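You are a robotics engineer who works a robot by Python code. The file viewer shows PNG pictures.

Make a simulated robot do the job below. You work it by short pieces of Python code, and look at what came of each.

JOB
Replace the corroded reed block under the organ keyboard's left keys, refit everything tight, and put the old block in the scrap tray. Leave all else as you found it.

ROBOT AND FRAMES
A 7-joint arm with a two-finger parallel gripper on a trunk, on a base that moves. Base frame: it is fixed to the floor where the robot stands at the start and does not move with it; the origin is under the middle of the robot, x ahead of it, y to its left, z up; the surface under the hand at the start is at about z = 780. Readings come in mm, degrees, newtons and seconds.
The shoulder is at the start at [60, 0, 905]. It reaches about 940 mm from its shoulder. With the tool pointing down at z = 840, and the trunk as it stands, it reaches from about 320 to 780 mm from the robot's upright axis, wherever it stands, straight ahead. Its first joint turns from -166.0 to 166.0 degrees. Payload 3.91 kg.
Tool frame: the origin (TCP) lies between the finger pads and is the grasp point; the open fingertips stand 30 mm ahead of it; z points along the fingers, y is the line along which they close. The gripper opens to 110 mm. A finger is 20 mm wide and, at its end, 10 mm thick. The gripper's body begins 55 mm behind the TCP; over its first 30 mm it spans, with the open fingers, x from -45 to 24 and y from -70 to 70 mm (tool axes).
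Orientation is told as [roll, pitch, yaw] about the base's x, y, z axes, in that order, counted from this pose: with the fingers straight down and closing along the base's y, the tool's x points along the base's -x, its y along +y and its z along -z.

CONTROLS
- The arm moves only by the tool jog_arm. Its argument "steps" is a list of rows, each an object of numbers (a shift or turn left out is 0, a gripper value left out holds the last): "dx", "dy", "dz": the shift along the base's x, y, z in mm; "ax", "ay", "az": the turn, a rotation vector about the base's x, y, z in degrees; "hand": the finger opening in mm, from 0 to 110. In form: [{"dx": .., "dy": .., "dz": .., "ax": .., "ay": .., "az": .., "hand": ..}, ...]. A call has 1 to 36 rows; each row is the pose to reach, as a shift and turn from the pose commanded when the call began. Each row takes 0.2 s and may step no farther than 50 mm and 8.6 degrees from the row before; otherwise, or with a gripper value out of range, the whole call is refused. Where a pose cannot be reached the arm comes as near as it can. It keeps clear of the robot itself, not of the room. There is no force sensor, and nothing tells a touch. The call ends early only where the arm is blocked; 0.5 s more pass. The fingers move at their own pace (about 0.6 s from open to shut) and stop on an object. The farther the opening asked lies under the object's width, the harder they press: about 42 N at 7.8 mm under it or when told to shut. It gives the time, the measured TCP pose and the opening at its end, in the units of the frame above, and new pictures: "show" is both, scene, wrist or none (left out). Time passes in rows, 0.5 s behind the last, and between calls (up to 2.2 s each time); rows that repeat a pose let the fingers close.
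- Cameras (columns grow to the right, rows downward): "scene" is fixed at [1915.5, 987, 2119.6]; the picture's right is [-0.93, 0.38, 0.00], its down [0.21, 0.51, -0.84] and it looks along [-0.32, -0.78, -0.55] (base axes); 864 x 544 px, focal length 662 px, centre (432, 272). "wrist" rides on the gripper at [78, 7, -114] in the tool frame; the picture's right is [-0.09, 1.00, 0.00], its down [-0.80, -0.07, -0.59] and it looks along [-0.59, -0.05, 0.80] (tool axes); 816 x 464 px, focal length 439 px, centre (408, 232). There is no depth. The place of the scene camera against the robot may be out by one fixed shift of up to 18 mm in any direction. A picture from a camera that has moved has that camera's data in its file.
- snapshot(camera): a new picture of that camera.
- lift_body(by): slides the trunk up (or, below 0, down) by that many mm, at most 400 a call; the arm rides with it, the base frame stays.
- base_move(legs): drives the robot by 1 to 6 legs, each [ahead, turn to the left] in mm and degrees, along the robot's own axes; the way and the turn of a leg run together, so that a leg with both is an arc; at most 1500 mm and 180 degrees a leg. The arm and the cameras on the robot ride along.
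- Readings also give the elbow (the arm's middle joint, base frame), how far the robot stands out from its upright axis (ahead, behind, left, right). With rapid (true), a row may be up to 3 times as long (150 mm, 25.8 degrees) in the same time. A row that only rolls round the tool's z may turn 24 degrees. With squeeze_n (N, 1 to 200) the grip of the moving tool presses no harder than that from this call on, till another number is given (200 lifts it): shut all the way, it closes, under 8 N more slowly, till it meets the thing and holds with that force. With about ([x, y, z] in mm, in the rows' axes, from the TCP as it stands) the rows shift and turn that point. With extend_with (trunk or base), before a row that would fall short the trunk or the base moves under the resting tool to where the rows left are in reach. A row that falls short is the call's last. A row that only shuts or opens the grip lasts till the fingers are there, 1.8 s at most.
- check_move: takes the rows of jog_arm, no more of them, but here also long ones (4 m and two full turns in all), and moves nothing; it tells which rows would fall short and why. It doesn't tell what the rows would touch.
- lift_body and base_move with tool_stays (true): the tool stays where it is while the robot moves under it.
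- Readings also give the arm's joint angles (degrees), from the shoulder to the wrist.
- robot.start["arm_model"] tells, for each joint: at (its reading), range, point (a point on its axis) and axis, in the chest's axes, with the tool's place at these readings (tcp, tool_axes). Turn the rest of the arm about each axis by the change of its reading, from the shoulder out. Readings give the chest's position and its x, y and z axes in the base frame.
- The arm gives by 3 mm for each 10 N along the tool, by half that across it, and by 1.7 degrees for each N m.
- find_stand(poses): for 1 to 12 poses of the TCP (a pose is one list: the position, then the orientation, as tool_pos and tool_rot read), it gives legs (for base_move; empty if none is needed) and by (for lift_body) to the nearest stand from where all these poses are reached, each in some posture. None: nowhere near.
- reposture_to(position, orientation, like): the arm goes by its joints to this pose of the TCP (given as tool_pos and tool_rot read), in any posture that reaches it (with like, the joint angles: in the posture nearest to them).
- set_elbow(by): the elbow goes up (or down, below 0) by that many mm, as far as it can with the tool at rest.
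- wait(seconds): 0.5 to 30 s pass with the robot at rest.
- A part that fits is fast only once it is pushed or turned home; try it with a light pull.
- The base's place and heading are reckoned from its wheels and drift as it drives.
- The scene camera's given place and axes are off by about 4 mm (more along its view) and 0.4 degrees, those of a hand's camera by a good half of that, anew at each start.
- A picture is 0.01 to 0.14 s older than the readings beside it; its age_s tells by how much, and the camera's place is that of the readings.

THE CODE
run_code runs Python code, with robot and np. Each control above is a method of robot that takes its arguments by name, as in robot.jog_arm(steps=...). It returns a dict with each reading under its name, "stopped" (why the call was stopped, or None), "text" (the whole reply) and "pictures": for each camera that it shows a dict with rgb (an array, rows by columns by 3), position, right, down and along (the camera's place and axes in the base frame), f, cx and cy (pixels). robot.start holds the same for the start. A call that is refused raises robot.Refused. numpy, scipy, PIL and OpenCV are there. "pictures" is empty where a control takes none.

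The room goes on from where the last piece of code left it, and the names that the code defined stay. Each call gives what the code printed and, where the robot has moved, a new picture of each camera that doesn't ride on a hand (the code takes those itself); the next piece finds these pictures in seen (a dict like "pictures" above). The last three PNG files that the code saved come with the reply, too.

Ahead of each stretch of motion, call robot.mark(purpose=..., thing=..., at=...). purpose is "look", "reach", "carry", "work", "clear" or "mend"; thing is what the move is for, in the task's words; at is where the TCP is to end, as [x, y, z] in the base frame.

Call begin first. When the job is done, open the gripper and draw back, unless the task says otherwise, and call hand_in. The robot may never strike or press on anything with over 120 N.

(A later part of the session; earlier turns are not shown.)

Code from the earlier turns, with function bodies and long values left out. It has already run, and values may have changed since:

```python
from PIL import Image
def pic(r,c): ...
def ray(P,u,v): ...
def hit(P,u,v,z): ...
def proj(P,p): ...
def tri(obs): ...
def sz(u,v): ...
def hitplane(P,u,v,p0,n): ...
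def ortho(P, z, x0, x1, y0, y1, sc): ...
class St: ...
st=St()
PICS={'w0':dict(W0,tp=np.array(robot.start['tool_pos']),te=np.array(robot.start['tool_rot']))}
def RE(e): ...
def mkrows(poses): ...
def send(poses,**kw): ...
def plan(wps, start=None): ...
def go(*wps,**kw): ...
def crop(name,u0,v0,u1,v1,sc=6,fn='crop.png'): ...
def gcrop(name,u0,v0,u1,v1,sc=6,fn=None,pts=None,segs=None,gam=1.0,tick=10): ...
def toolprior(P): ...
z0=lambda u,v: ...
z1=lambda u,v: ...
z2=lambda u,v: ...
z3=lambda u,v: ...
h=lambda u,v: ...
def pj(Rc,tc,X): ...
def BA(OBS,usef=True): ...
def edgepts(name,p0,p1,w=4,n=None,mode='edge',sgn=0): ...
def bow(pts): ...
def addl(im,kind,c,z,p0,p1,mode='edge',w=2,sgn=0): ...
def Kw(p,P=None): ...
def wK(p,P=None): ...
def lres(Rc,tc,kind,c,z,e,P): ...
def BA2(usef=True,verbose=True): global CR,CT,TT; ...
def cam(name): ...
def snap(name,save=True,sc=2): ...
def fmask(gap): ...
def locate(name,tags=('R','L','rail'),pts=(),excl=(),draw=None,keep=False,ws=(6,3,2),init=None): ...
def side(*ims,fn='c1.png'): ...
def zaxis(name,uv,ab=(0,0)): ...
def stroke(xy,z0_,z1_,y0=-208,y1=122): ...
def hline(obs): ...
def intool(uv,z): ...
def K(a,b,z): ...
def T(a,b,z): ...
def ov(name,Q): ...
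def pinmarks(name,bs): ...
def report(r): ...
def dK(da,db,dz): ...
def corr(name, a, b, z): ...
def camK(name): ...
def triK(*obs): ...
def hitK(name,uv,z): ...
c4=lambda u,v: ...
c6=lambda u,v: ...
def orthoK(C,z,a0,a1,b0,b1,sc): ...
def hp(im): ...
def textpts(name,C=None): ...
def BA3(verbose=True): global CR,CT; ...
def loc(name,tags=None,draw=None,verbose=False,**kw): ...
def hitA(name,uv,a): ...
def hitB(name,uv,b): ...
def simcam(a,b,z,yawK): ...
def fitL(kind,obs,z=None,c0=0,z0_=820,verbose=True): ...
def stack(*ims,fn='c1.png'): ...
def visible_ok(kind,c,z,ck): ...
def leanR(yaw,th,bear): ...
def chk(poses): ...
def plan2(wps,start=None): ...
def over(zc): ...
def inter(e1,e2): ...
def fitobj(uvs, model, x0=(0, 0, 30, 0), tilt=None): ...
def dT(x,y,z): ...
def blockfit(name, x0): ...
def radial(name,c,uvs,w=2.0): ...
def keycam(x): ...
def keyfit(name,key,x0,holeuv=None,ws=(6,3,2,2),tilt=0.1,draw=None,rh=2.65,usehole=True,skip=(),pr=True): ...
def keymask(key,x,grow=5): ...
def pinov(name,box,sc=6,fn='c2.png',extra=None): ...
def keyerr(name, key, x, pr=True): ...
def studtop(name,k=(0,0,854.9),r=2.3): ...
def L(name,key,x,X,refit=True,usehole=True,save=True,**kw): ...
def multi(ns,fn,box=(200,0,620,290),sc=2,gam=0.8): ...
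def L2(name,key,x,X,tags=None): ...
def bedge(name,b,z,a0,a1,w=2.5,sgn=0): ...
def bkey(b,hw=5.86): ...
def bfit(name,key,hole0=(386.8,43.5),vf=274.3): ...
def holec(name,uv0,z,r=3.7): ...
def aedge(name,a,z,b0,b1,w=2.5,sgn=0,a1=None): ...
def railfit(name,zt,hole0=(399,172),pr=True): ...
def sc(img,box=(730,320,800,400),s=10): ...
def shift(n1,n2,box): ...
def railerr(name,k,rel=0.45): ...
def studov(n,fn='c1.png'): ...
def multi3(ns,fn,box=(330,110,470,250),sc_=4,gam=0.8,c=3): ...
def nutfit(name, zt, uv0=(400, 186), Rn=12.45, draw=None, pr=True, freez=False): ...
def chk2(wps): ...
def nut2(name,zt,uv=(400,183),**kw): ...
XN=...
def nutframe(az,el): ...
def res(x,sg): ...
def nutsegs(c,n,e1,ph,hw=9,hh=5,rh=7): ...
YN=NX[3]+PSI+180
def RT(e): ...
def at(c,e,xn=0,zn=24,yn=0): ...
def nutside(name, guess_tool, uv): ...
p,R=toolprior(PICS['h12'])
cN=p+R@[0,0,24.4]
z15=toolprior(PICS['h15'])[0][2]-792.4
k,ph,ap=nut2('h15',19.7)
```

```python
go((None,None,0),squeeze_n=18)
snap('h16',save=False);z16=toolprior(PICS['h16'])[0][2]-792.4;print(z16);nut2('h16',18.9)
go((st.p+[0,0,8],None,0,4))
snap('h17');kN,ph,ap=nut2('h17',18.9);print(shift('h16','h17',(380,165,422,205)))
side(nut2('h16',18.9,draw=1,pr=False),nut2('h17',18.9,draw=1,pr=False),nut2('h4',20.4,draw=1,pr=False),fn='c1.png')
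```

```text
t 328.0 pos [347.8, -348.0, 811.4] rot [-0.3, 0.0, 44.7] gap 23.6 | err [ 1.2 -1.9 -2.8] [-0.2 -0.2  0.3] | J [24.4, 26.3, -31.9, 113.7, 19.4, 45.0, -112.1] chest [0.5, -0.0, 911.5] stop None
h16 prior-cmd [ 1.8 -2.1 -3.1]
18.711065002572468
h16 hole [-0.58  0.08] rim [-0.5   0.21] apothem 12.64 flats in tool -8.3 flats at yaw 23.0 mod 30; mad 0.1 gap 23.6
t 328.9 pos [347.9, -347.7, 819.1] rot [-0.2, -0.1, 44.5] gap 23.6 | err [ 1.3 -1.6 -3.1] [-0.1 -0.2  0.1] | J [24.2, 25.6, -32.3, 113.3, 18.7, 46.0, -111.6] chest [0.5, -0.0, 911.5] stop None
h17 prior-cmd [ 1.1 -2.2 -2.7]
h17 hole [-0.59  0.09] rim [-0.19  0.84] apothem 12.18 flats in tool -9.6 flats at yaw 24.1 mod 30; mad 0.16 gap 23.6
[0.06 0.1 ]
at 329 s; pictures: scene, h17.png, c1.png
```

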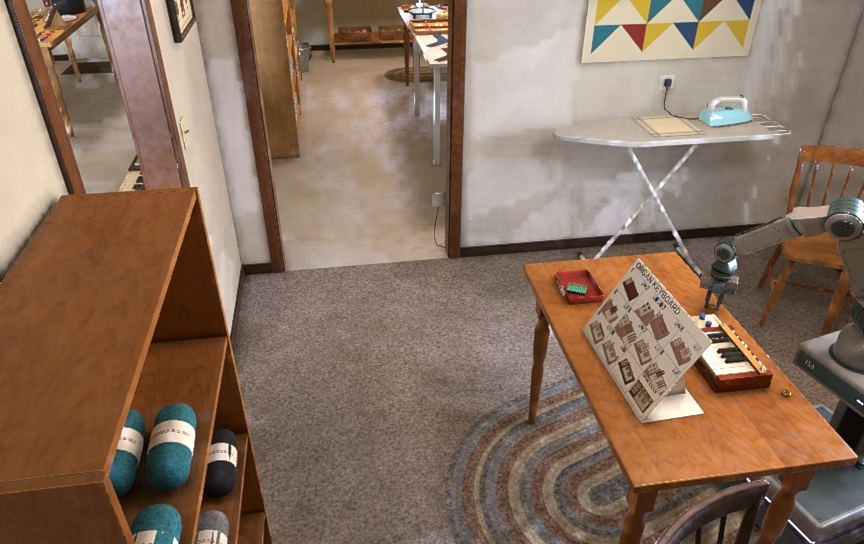

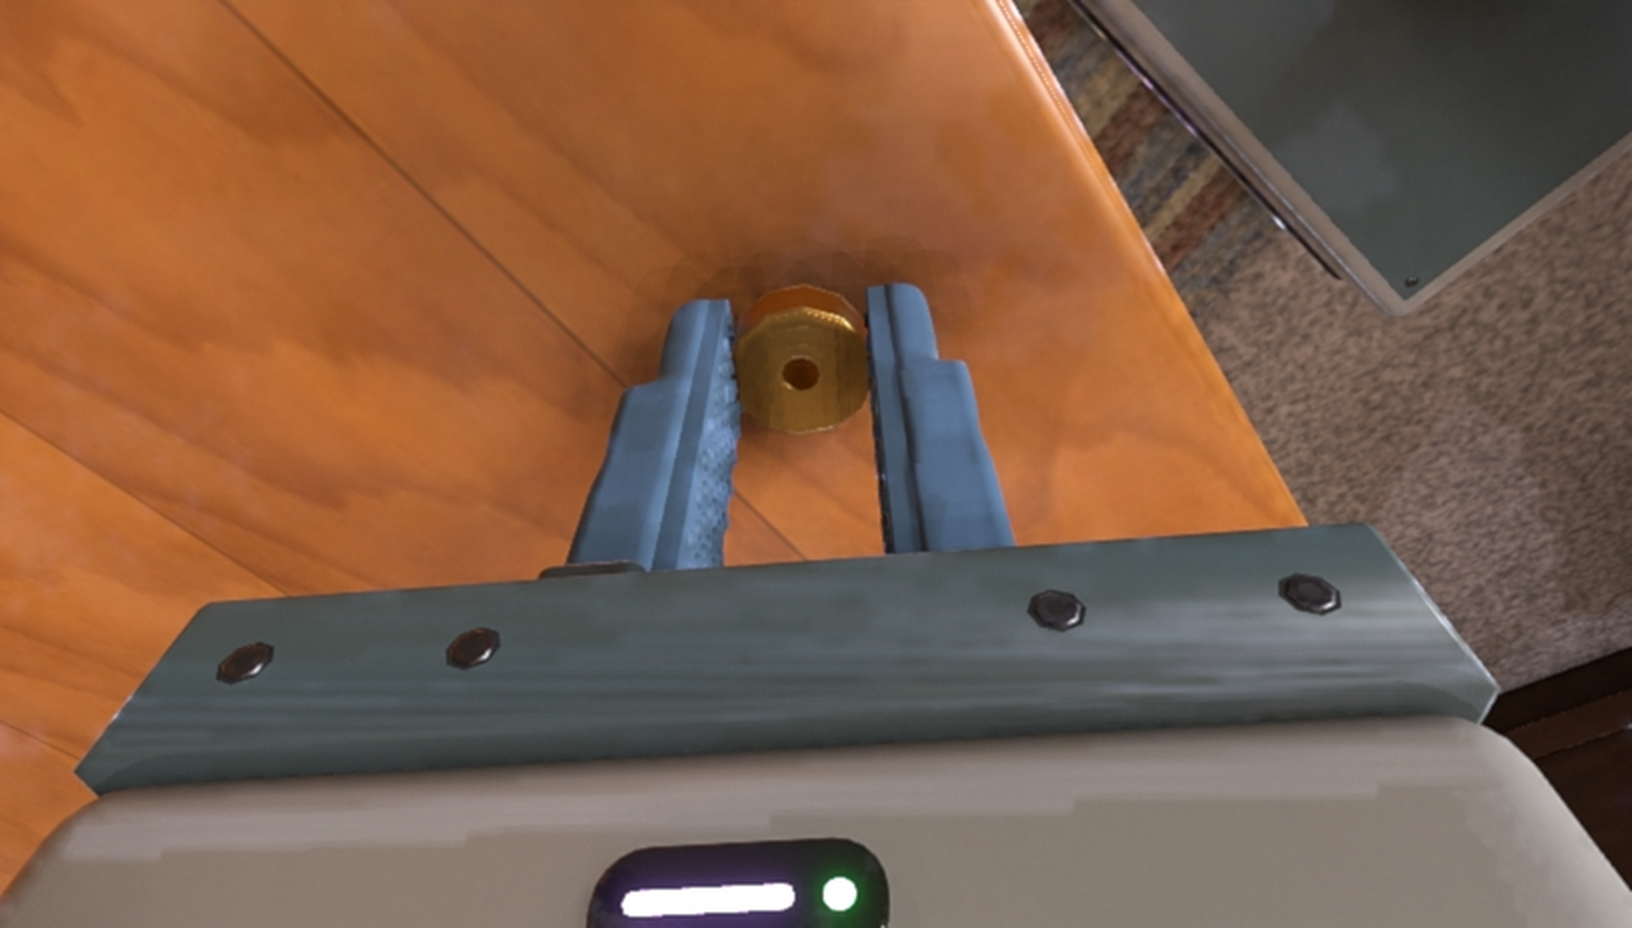

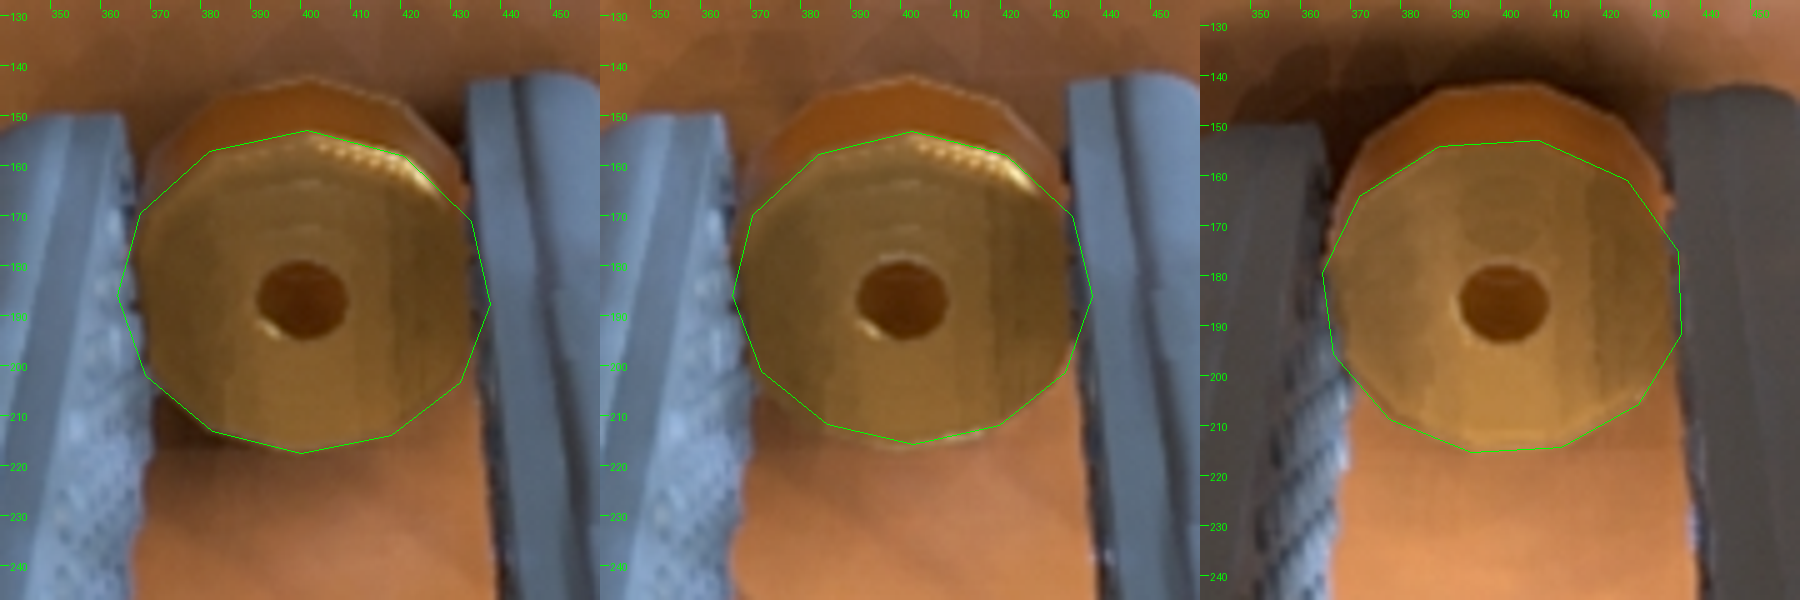

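```python
robot.mark(purpose='carry',thing='left rail nut',at=Kw([0,0,883]).tolist())
go((K(-58,-140,836),90,0,15),(K(-54,-120,852),106,0,15))
snap('h18',save=False);print(shift('h17','h18',(385,172,416,200)));nut2('h18',18.9)
if st.last['finger_gap']>22.5:
    go((K(-40,-85,880),118,0,18),(K(-18,-35,895),130,0,20),(K(-3,-4,896),135,0,15),(K(-1.2,-0.2,894),135,0,3),(K(-1.2,-0.2,891),None,0,1.6))
    snap('h19');kN,ph,ap=nut2('h19',18.9)
    loc('h19',tags=['R'],excl=XN,verbose=True,draw='c1.png')
```

```text
t 330.9 pos [365.5, -313.0, 850.9] rot [0.0, 0.3, 106.3] gap 23.6 | err [ 3.4 -5.7 -3.4] [-0.3 -0.1  0.3] | J [28.8, 18.4, -19.7, 114.6, 8.1, 48.2, -159.2] chest [0.6, -0.1, 911.5] stop None
h18 prior-cmd [ 2.7 -4.2 -2.6]
[-0.18  0.04]
h18 hole [-0.61  0.09] rim [-0.54  0.03] apothem 12.46 flats in tool -7.0 flats at yaw 23.3 mod 30; mad 0.04 gap 23.6
t 333.9 pos [444.2, -206.4, 891.5] rot [0.0, -0.1, 135.1] gap 23.6 | err [ 2.2 -2.8 -1.8] [0.1 0.1 0.1] | J [19.6, 14.4, -9.9, 111.6, 3.1, 54.3, -166.1] chest [0.5, 0.1, 911.5] stop None
h19 prior-cmd [ 1.7 -1.9 -2.4]
h19 hole [-0.68  0.08] rim [-0.17 -0.04] apothem 12.15 flats in tool -6.1 flats at yaw 21.2 mod 30; mad 0.09 gap 23.6
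h19 K [  0.34   0.03 891.13] tilt [-0.18 -0.13] yawK 148.75 |  vs prior [ 0.53 -0.24  0.24  0.15 -0.05 -0.08] sd [0.23 0.14 0.19] | vs cmd [ 2.26 -2.14 -2.17] txt 3
    [('g7', 0.0), ('g4', -0.9), ('g5', 0.1), ('bpl', -0.0), ('apb', 0.0), ('kF', -1.4), ('kG', -1.6), ('kA', 0.4), ('bFr', -0.4)]
at 334 s; pictures: scene, h19.png, c1.png
```

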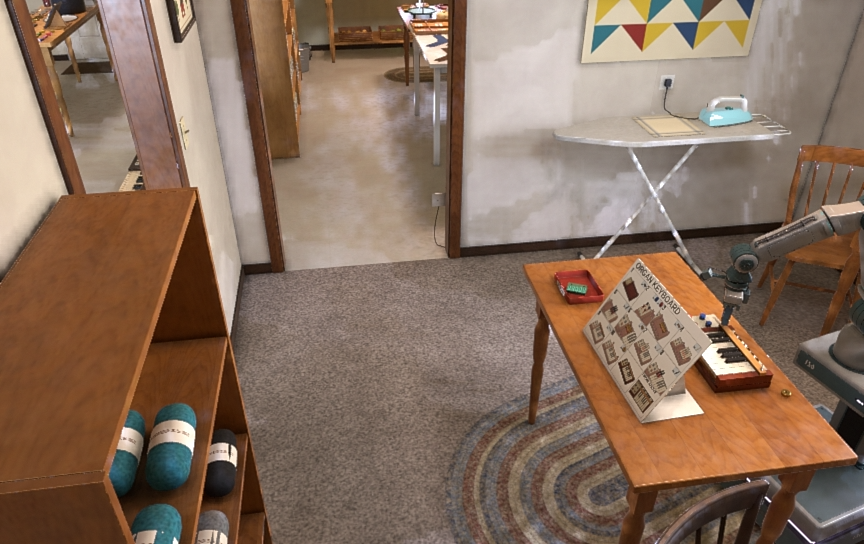

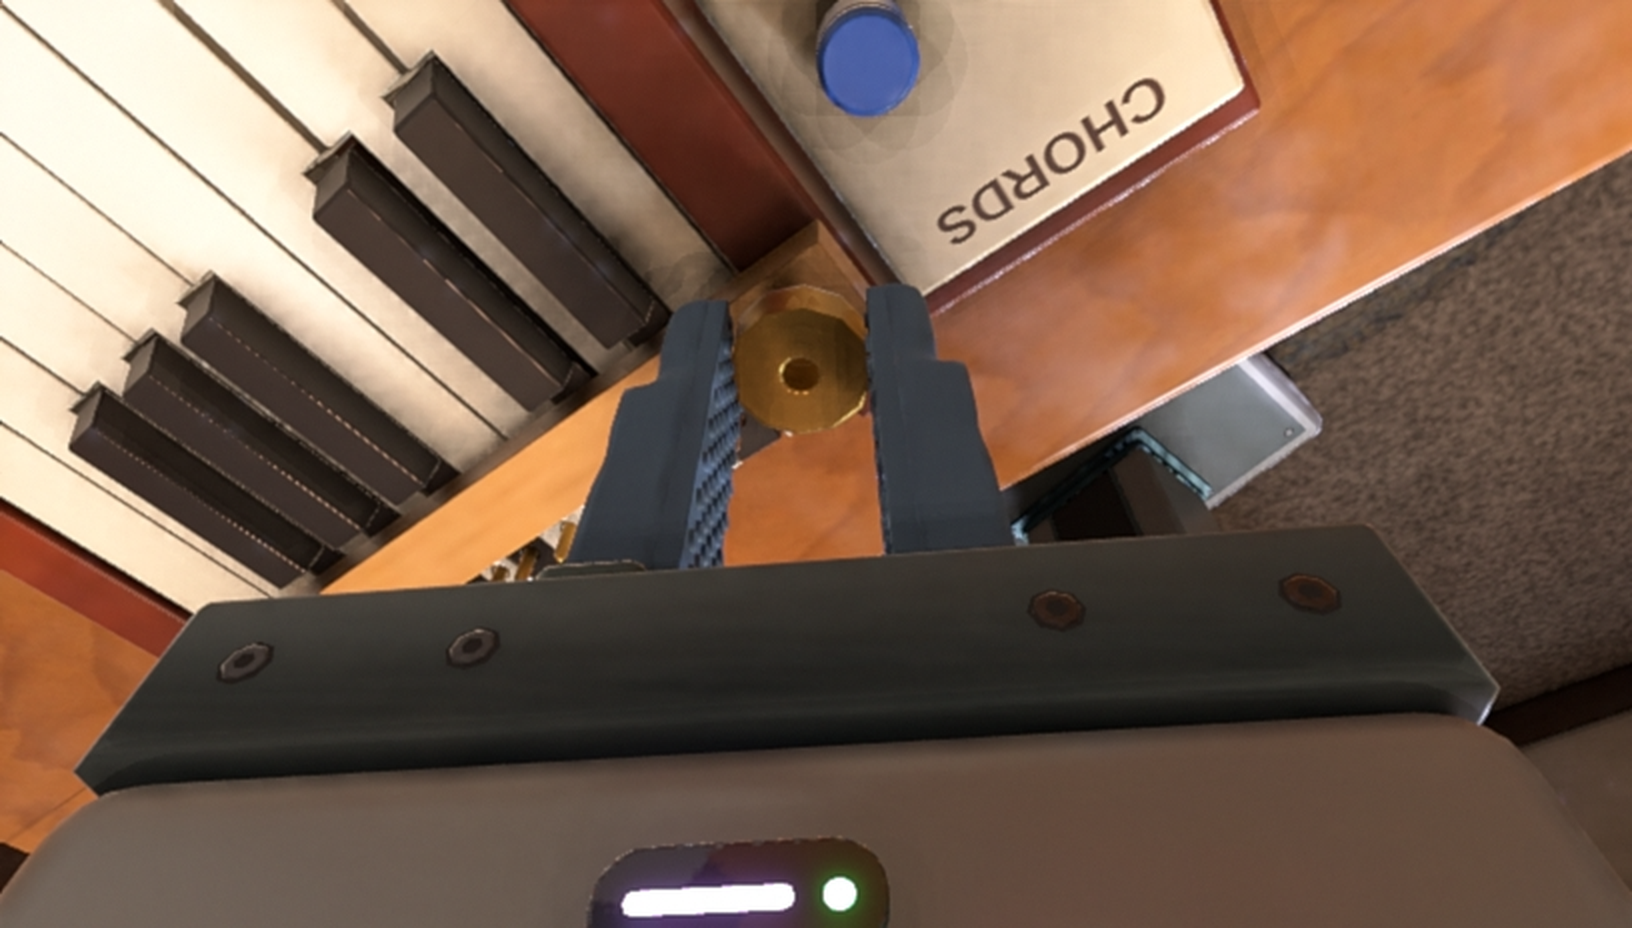

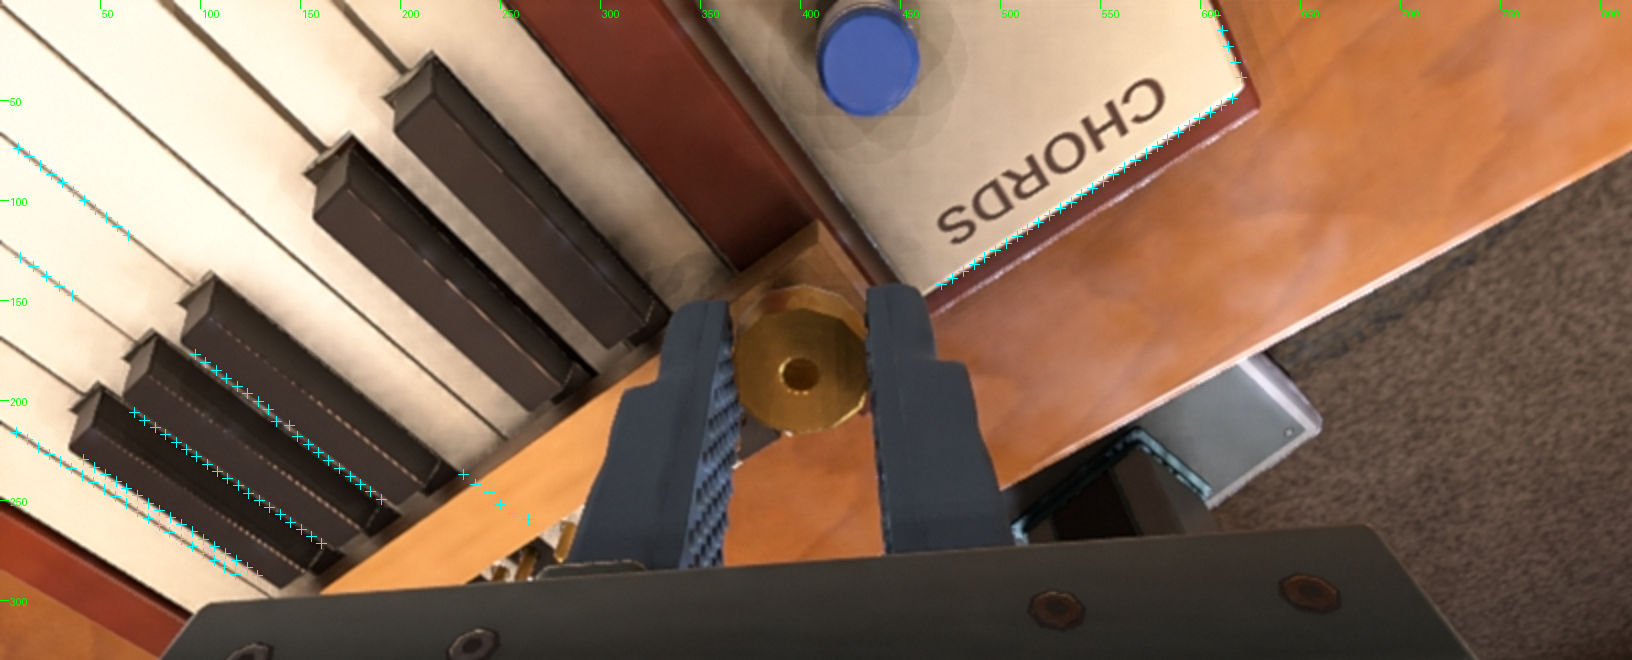

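```python
import inspect
snap('i0');print(loc('i0',tags=['R'],excl=XN))
gcrop('i0',320,110,500,280,sc=6,fn='c.png')
r=robot.snapshot(camera='scene');Image.fromarray(r['pictures']['scene']['rgb']).resize((1728,1088),Image.LANCZOS).save('s.png')
```

```text
i0 prior-cmd [ 1.7 -1.9 -2.4]
i0 K [  0.41   0.07 891.19] tilt [-0.16 -0.14] yawK 148.74 |  vs prior [ 0.6  -0.22  0.3   0.14 -0.03 -0.09] sd [0.27 0.15 0.22] | vs cmd [ 2.32 -2.12 -2.11] txt 3
[  0.40617197   0.06832322 891.18929728]
at 334 s; pictures: i0.png, c.png, s.png
```

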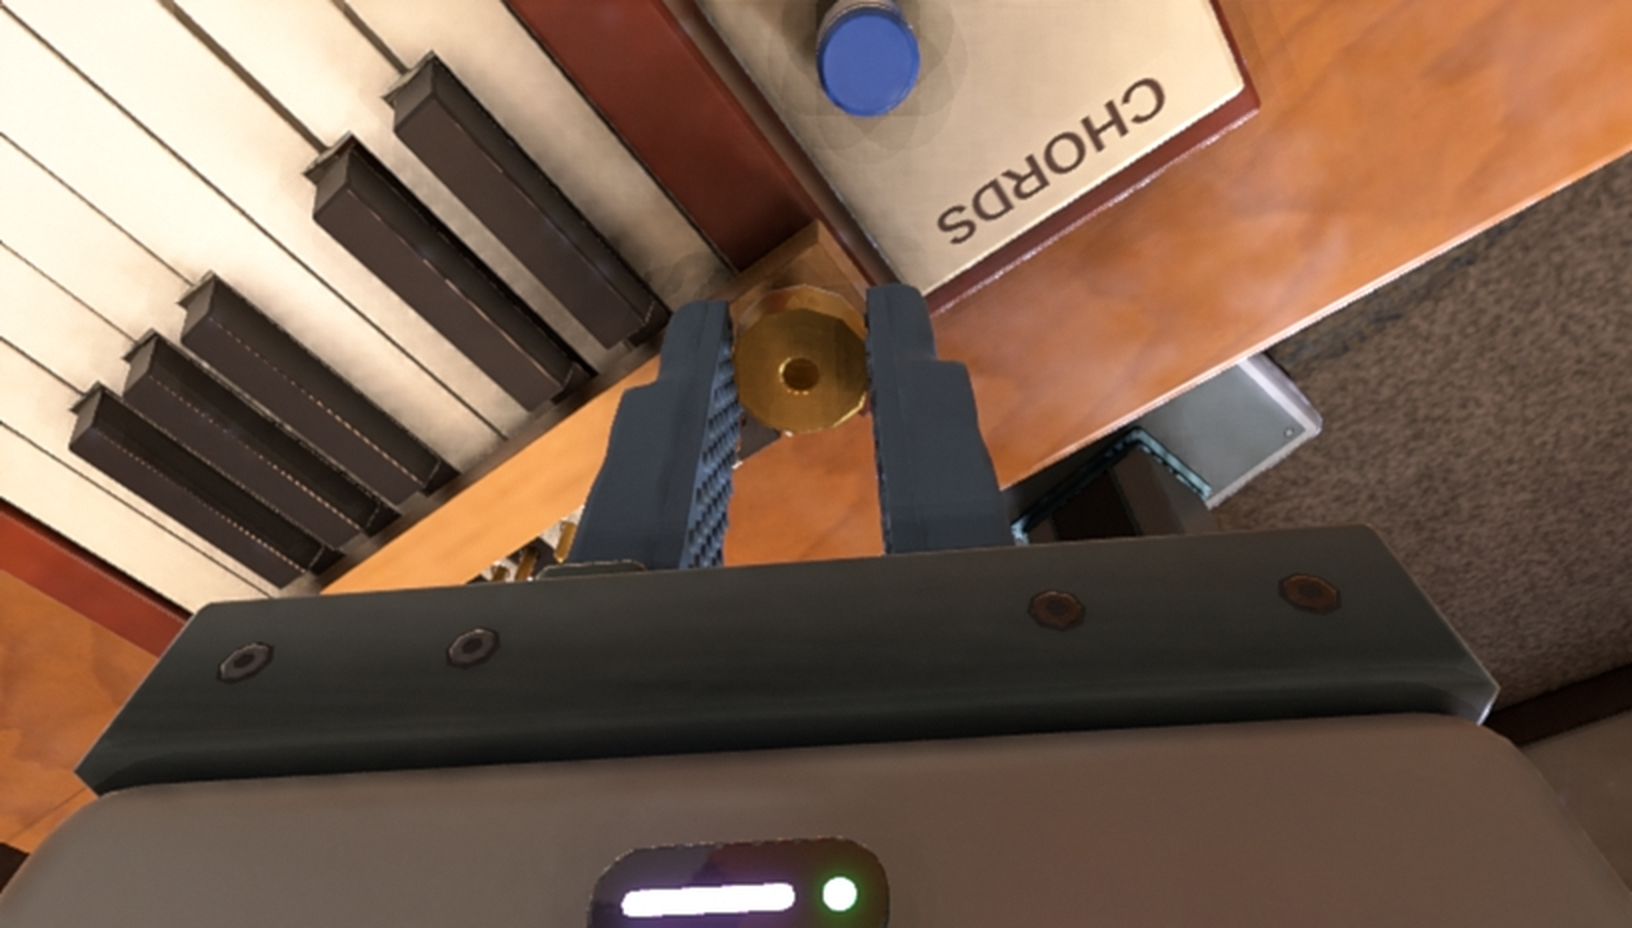

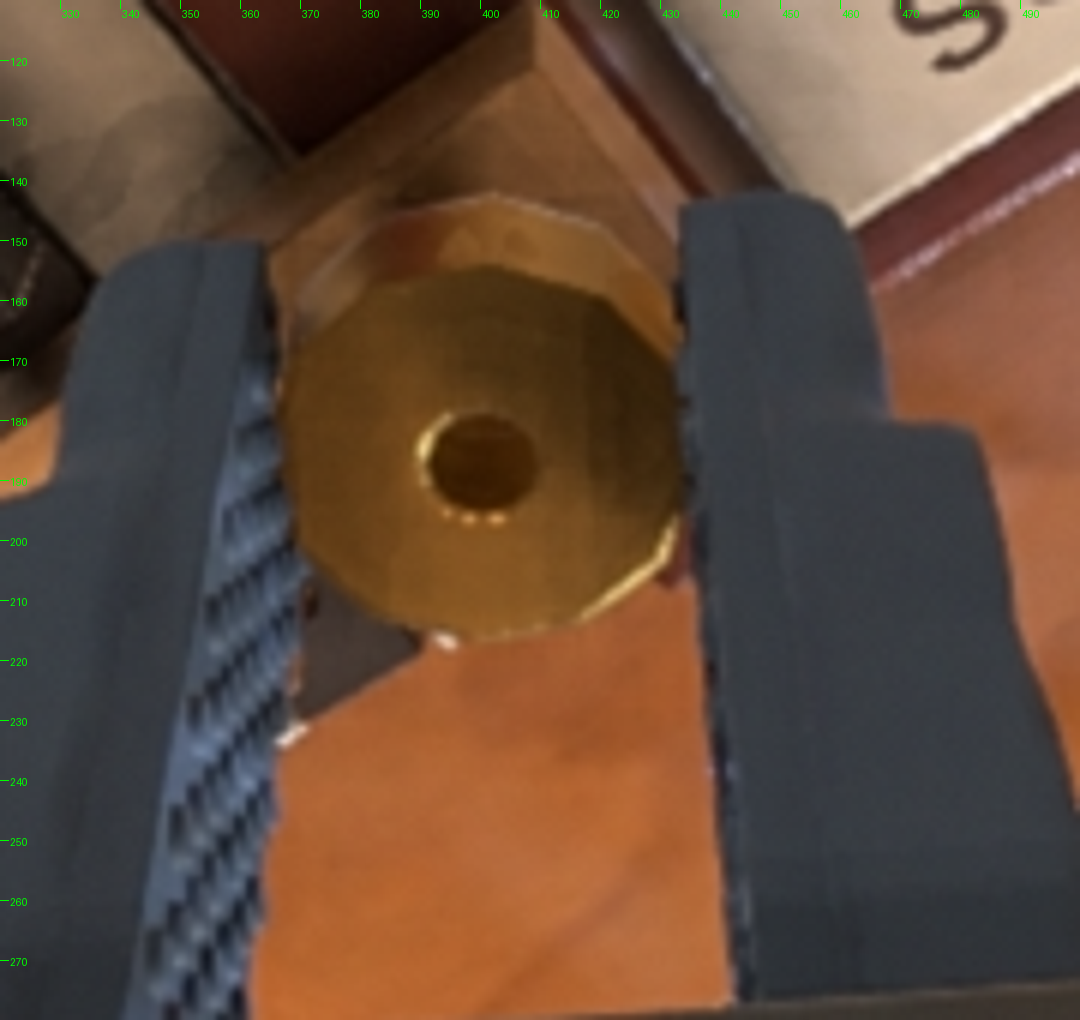

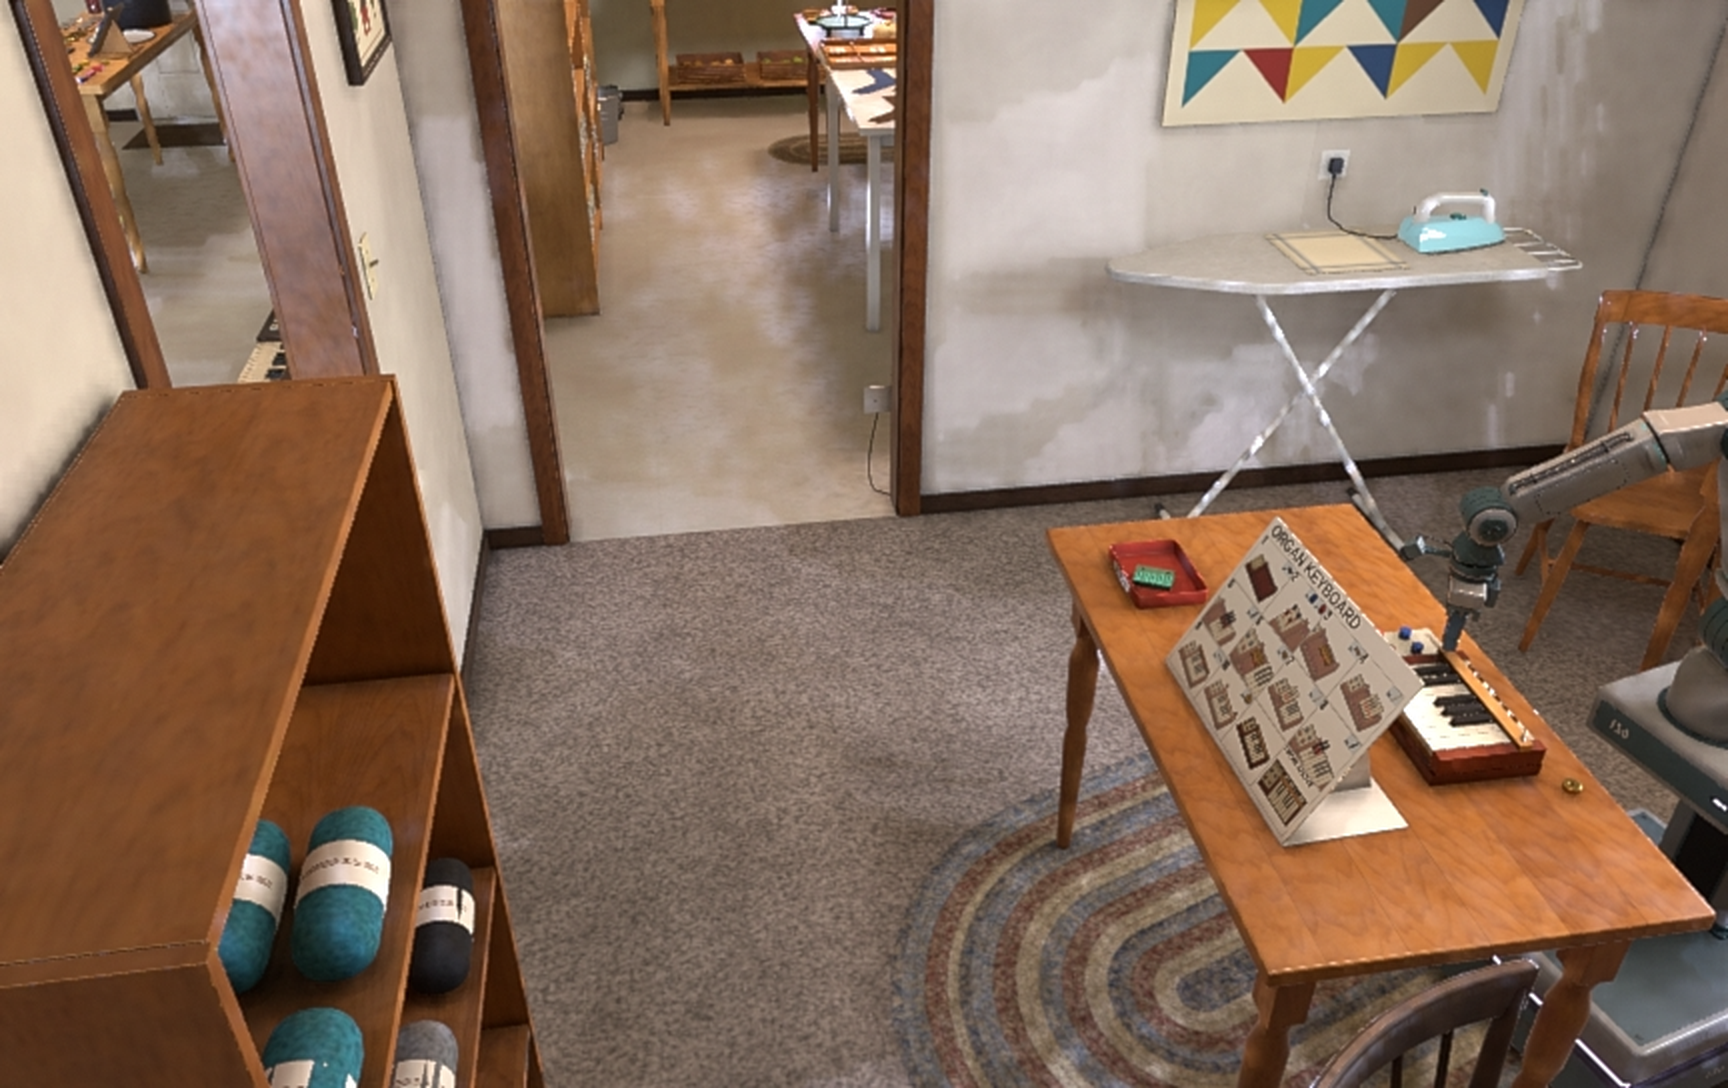

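```python
robot.mark(purpose='carry',thing='left rail nut onto its stud',at=Kw([0,0,884]).tolist())
go((K(-1.2,-0.2,884.5),None,0,2.2))
snap('i1',save=False);print(loc('i1',tags=['R'],excl=XN))
print(shift('i0','i1',(372,160,428,212)))
nut2('i1',18.9)
gcrop('i1',320,110,500,280,sc=6,fn='c.png')
```

```text
t 334.8 pos [443.6, -205.4, 883.9] rot [0.0, 0.0, 135.1] gap 23.6 | err [ 1.6 -1.8 -2.9] [0.  0.  0.1] | J [19.7, 14.9, -9.8, 112.2, 3.2, 53.1, -166.2] chest [0.6, -0.0, 911.5] stop None
i1 prior-cmd [ 1.3 -2.1 -2.6]
i1 K [  0.15  -0.33 884.03] tilt [-0.17 -0.06] yawK 148.75 |  vs prior [ 0.7  -0.3  -0.13  0.22 -0.06 -0.11] sd [0.26 0.14 0.21] | vs cmd [ 1.98 -2.45 -2.77] txt 3
[  0.1500923   -0.33098306 884.03282522]
[ 0.12 -0.38]
i1 hole [-0.67  0.08] rim [-0.52  0.13] apothem 12.41 flats in tool -6.9 flats at yaw 22.0 mod 30; mad 0.11 gap 23.6
at 335 s; pictures: scene, c.png
```

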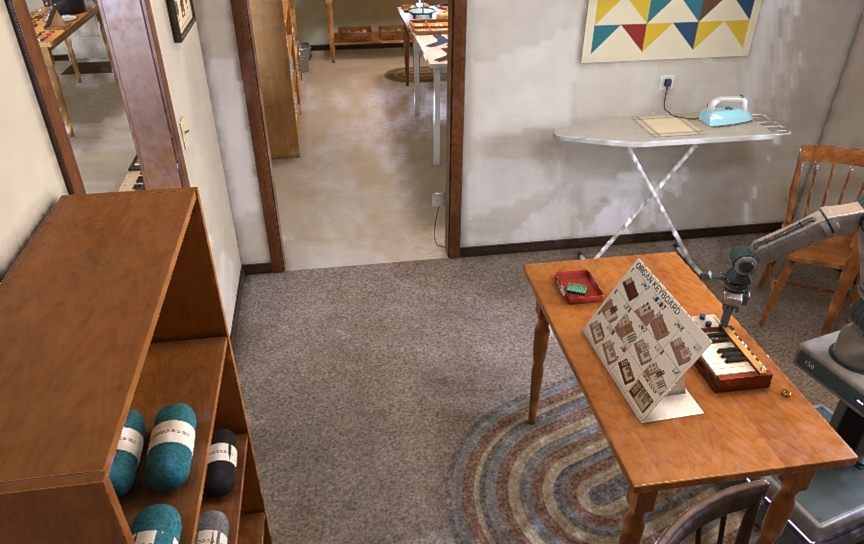

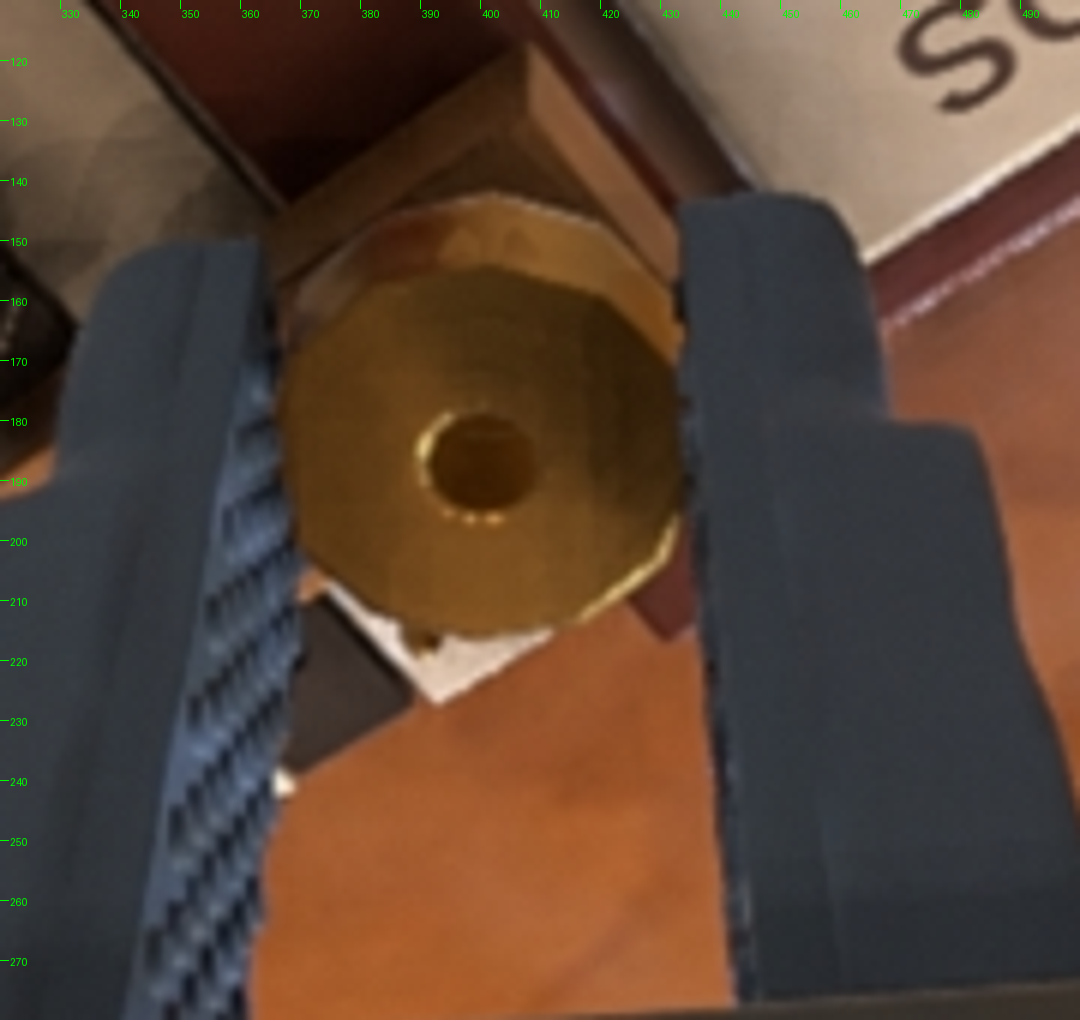

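```python
robot.mark(purpose='work',thing='left rail nut: press onto the thread',at=Kw([0,0,882.5]).tolist())
go((K(-1.2,-0.2,882),None,0,1.3))
snap('i2',save=False);print(loc('i2',tags=['R'],excl=XN))
print(shift('i0','i2',(372,160,428,212)))
nut2('i2',18.9)
gcrop('i2',320,110,500,280,sc=6,fn='c.png')
```

```text
t 335.4 pos [444.9, -204.9, 883.3] rot [0.0, 0.0, 135.0] gap 23.6 | err [ 2.9 -1.3 -1. ] [0. 0. 0.] | J [19.7, 15.0, -9.8, 112.3, 3.1, 53.0, -166.1] chest [0.4, -0.1, 911.5] stop None
i2 prior-cmd [ 2.3 -1.3 -0.9]
i2 K [  0.65  -0.63 883.4 ] tilt [-0.13 -0.1 ] yawK 148.66 |  vs prior [ 0.1  -1.58 -0.02  0.19  0.   -0.1 ] sd [0.25 0.13 0.2 ] | vs cmd [ 2.39 -2.85 -0.9 ] txt 3
[  0.64693911  -0.6261632  883.4042136 ]
[ 0.35 -1.23]
i2 hole [-0.51  0.12] rim [-0.35  0.16] apothem 12.41 flats in tool -6.8 flats at yaw 21.8 mod 30; mad 0.07 gap 23.6
at 335 s; pictures: scene, c.png
```

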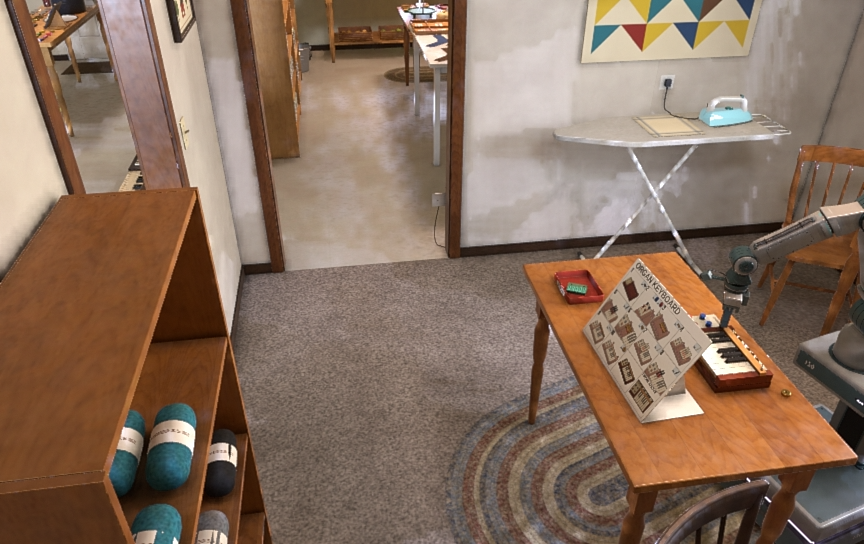

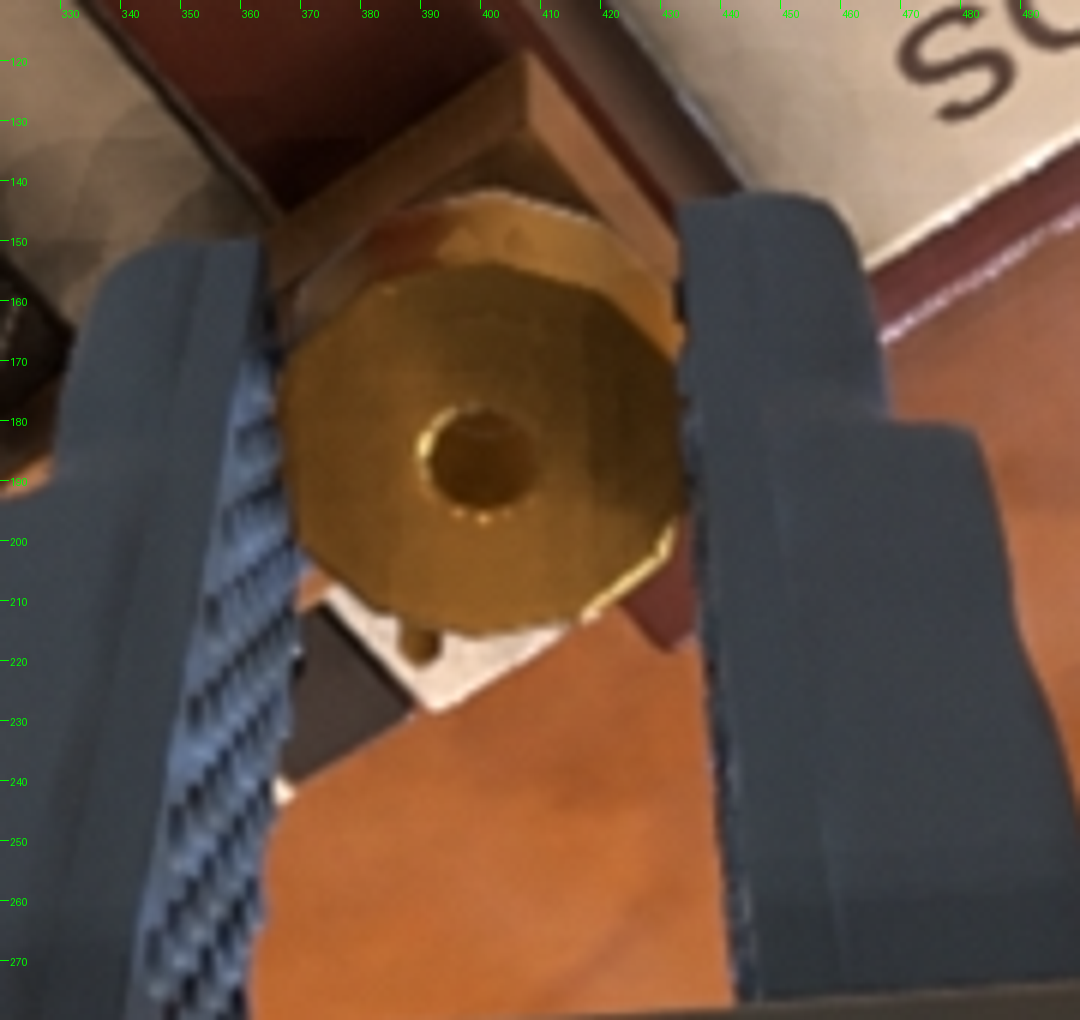

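```python
robot.mark(purpose='work',thing='left rail nut: screw down',at=Kw([0,0,882.3]).tolist())
p0=st.p.copy()
def toolx(y): return -np.array([np.cos(np.radians(y)),np.sin(np.radians(y)),0])
cL=p0-0.5*toolx(135)
ys=np.linspace(135,-225,17)[1:]
ps=[(cL+0.5*toolx(y)+np.array([0,0,(y-135)/360]),np.array([0,0,y]),0) for y in ys]
send(ps)
snap('i3',save=False);print(loc('i3',tags=['R'],excl=XN))
print(shift('i0','i3',(372,160,428,212)))
nut2('i3',18.9)
gcrop('i3',320,110,500,280,sc=6,fn='c.png')
```

```text
t 339.0 pos [444.5, -205.5, 882.5] rot [0.1, 0.1, 135.0] gap 23.6 | err [ 2.5 -1.9 -0.8] [-0.1  0.  -0. ] | J [-31.0, 43.6, -83.9, 112.4, 46.9, 69.6, 154.1] chest [0.5, -0.0, 911.0] stop None
i3 prior-cmd [ 1.5 -1.5 -1. ]
i3 K [  0.6   -0.66 882.21] tilt [-0.09  0.08] yawK 148.82 |  vs prior [ 0.81 -1.38 -0.11  0.22 -0.07 -0.04] sd [0.26 0.12 0.21] | vs cmd [ 2.33 -2.88 -1.09] txt 3
[  0.59543389  -0.6629671  882.20688799]
[ 0.54 -1.14]
i3 hole [-0.65  0.1 ] rim [-0.54  0.17] apothem 12.44 flats in tool -8.2 flats at yaw 23.2 mod 30; mad 0.06 gap 23.6
at 339 s; pictures: scene, c.png
```

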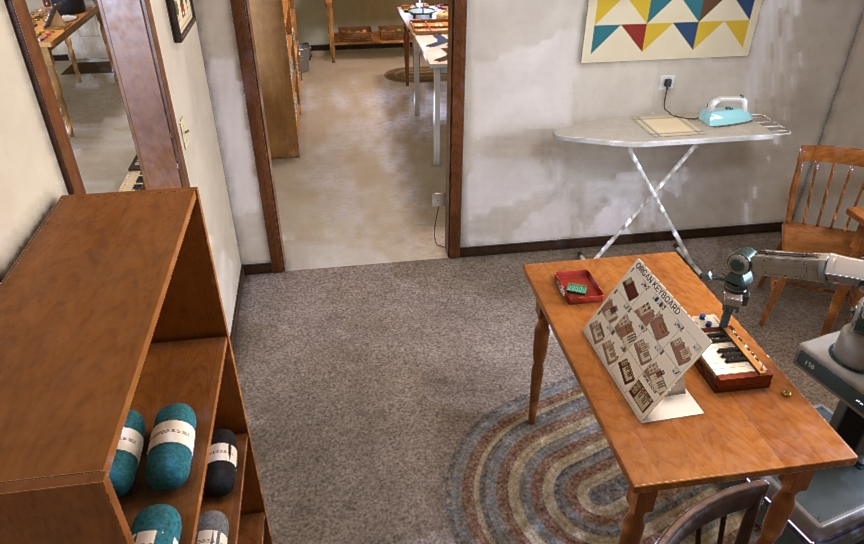

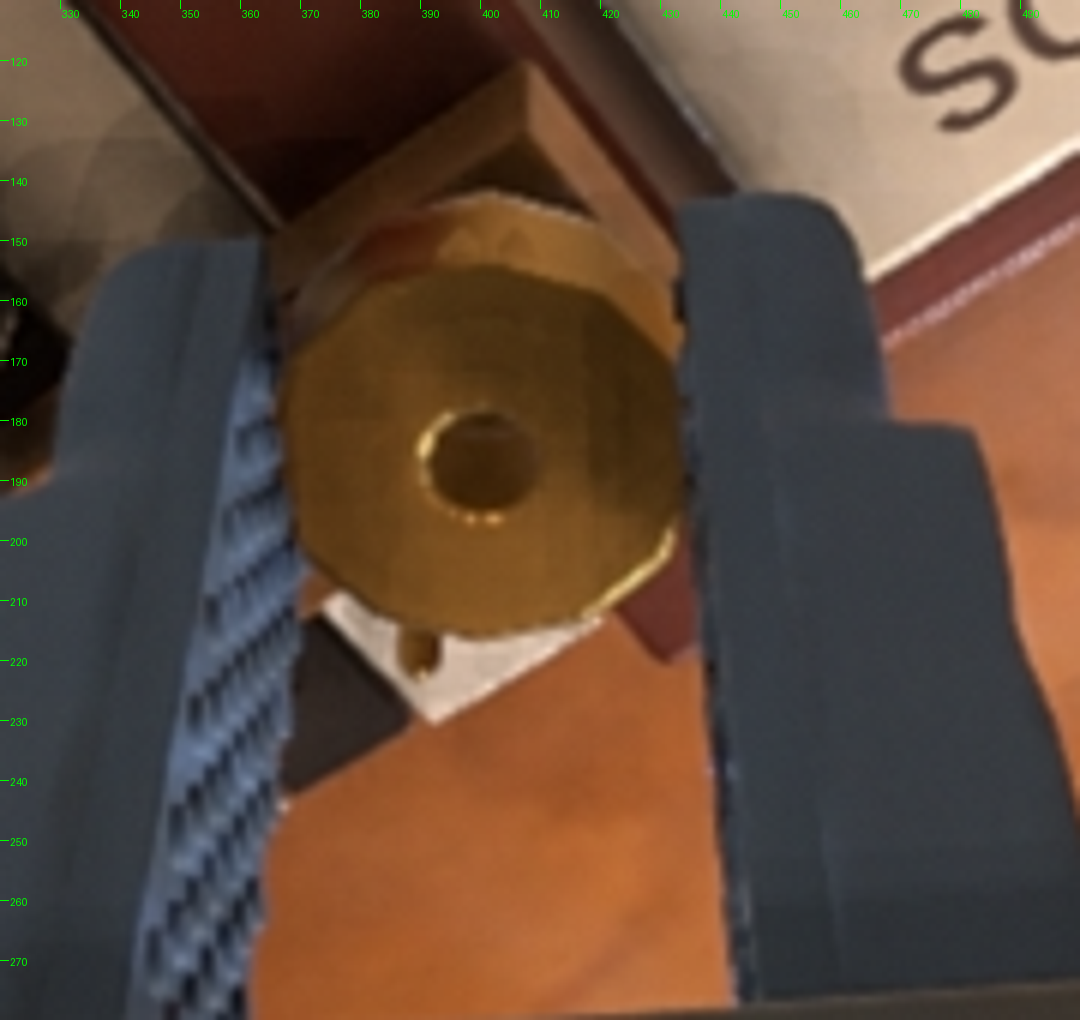

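```python
robot.mark(purpose='work',thing='left rail nut: screw down',at=Kw([0,0,882]).tolist())
zc=lambda z:K(0,0,z)[2]
xyL=cL[:2].copy()
ps=plan([([*xyL,zc(882)],None,36)])
ps+=plan([(None,None,36),([*xyL,zc(882)],135,36,10,23.6)],start=ps[-1])
send(ps)
snap('i4',save=False);p=loc('i4',tags=['R'],excl=XN)
nut2('i4',p[2]-863.3)
gcrop('i4',320,110,500,280,sc=6,fn='c.png')
```

```text
t 343.1 pos [444.1, -203.5, 882.0] rot [0.1, 0.1, 135.1] gap 35.7 | err [ 2.5 -0.3 -2.3] [-0.1 -0.   0.1] | J [20.0, 15.0, -9.2, 112.7, 2.8, 52.5, -165.8] chest [0.5, 0.2, 912.0] stop None
i4 prior-cmd [ 1.5  0.2 -2.1]
i4 K [ -0.37   0.73 881.33] tilt [-0.14  0.09] yawK 148.85 |  vs prior [ 0.57 -1.84 -0.89  0.24 -0.1  -0.05] sd [0.24 0.13 0.18] | vs cmd [ 2.08 -1.65 -2.97] txt 3
i4 hole [0.92 1.21] rim [0.98 1.11] apothem 12.46 flats in tool -7.8 flats at yaw 22.9 mod 30; mad 0.06 gap 35.7
at 343 s; pictures: scene, c.png
```

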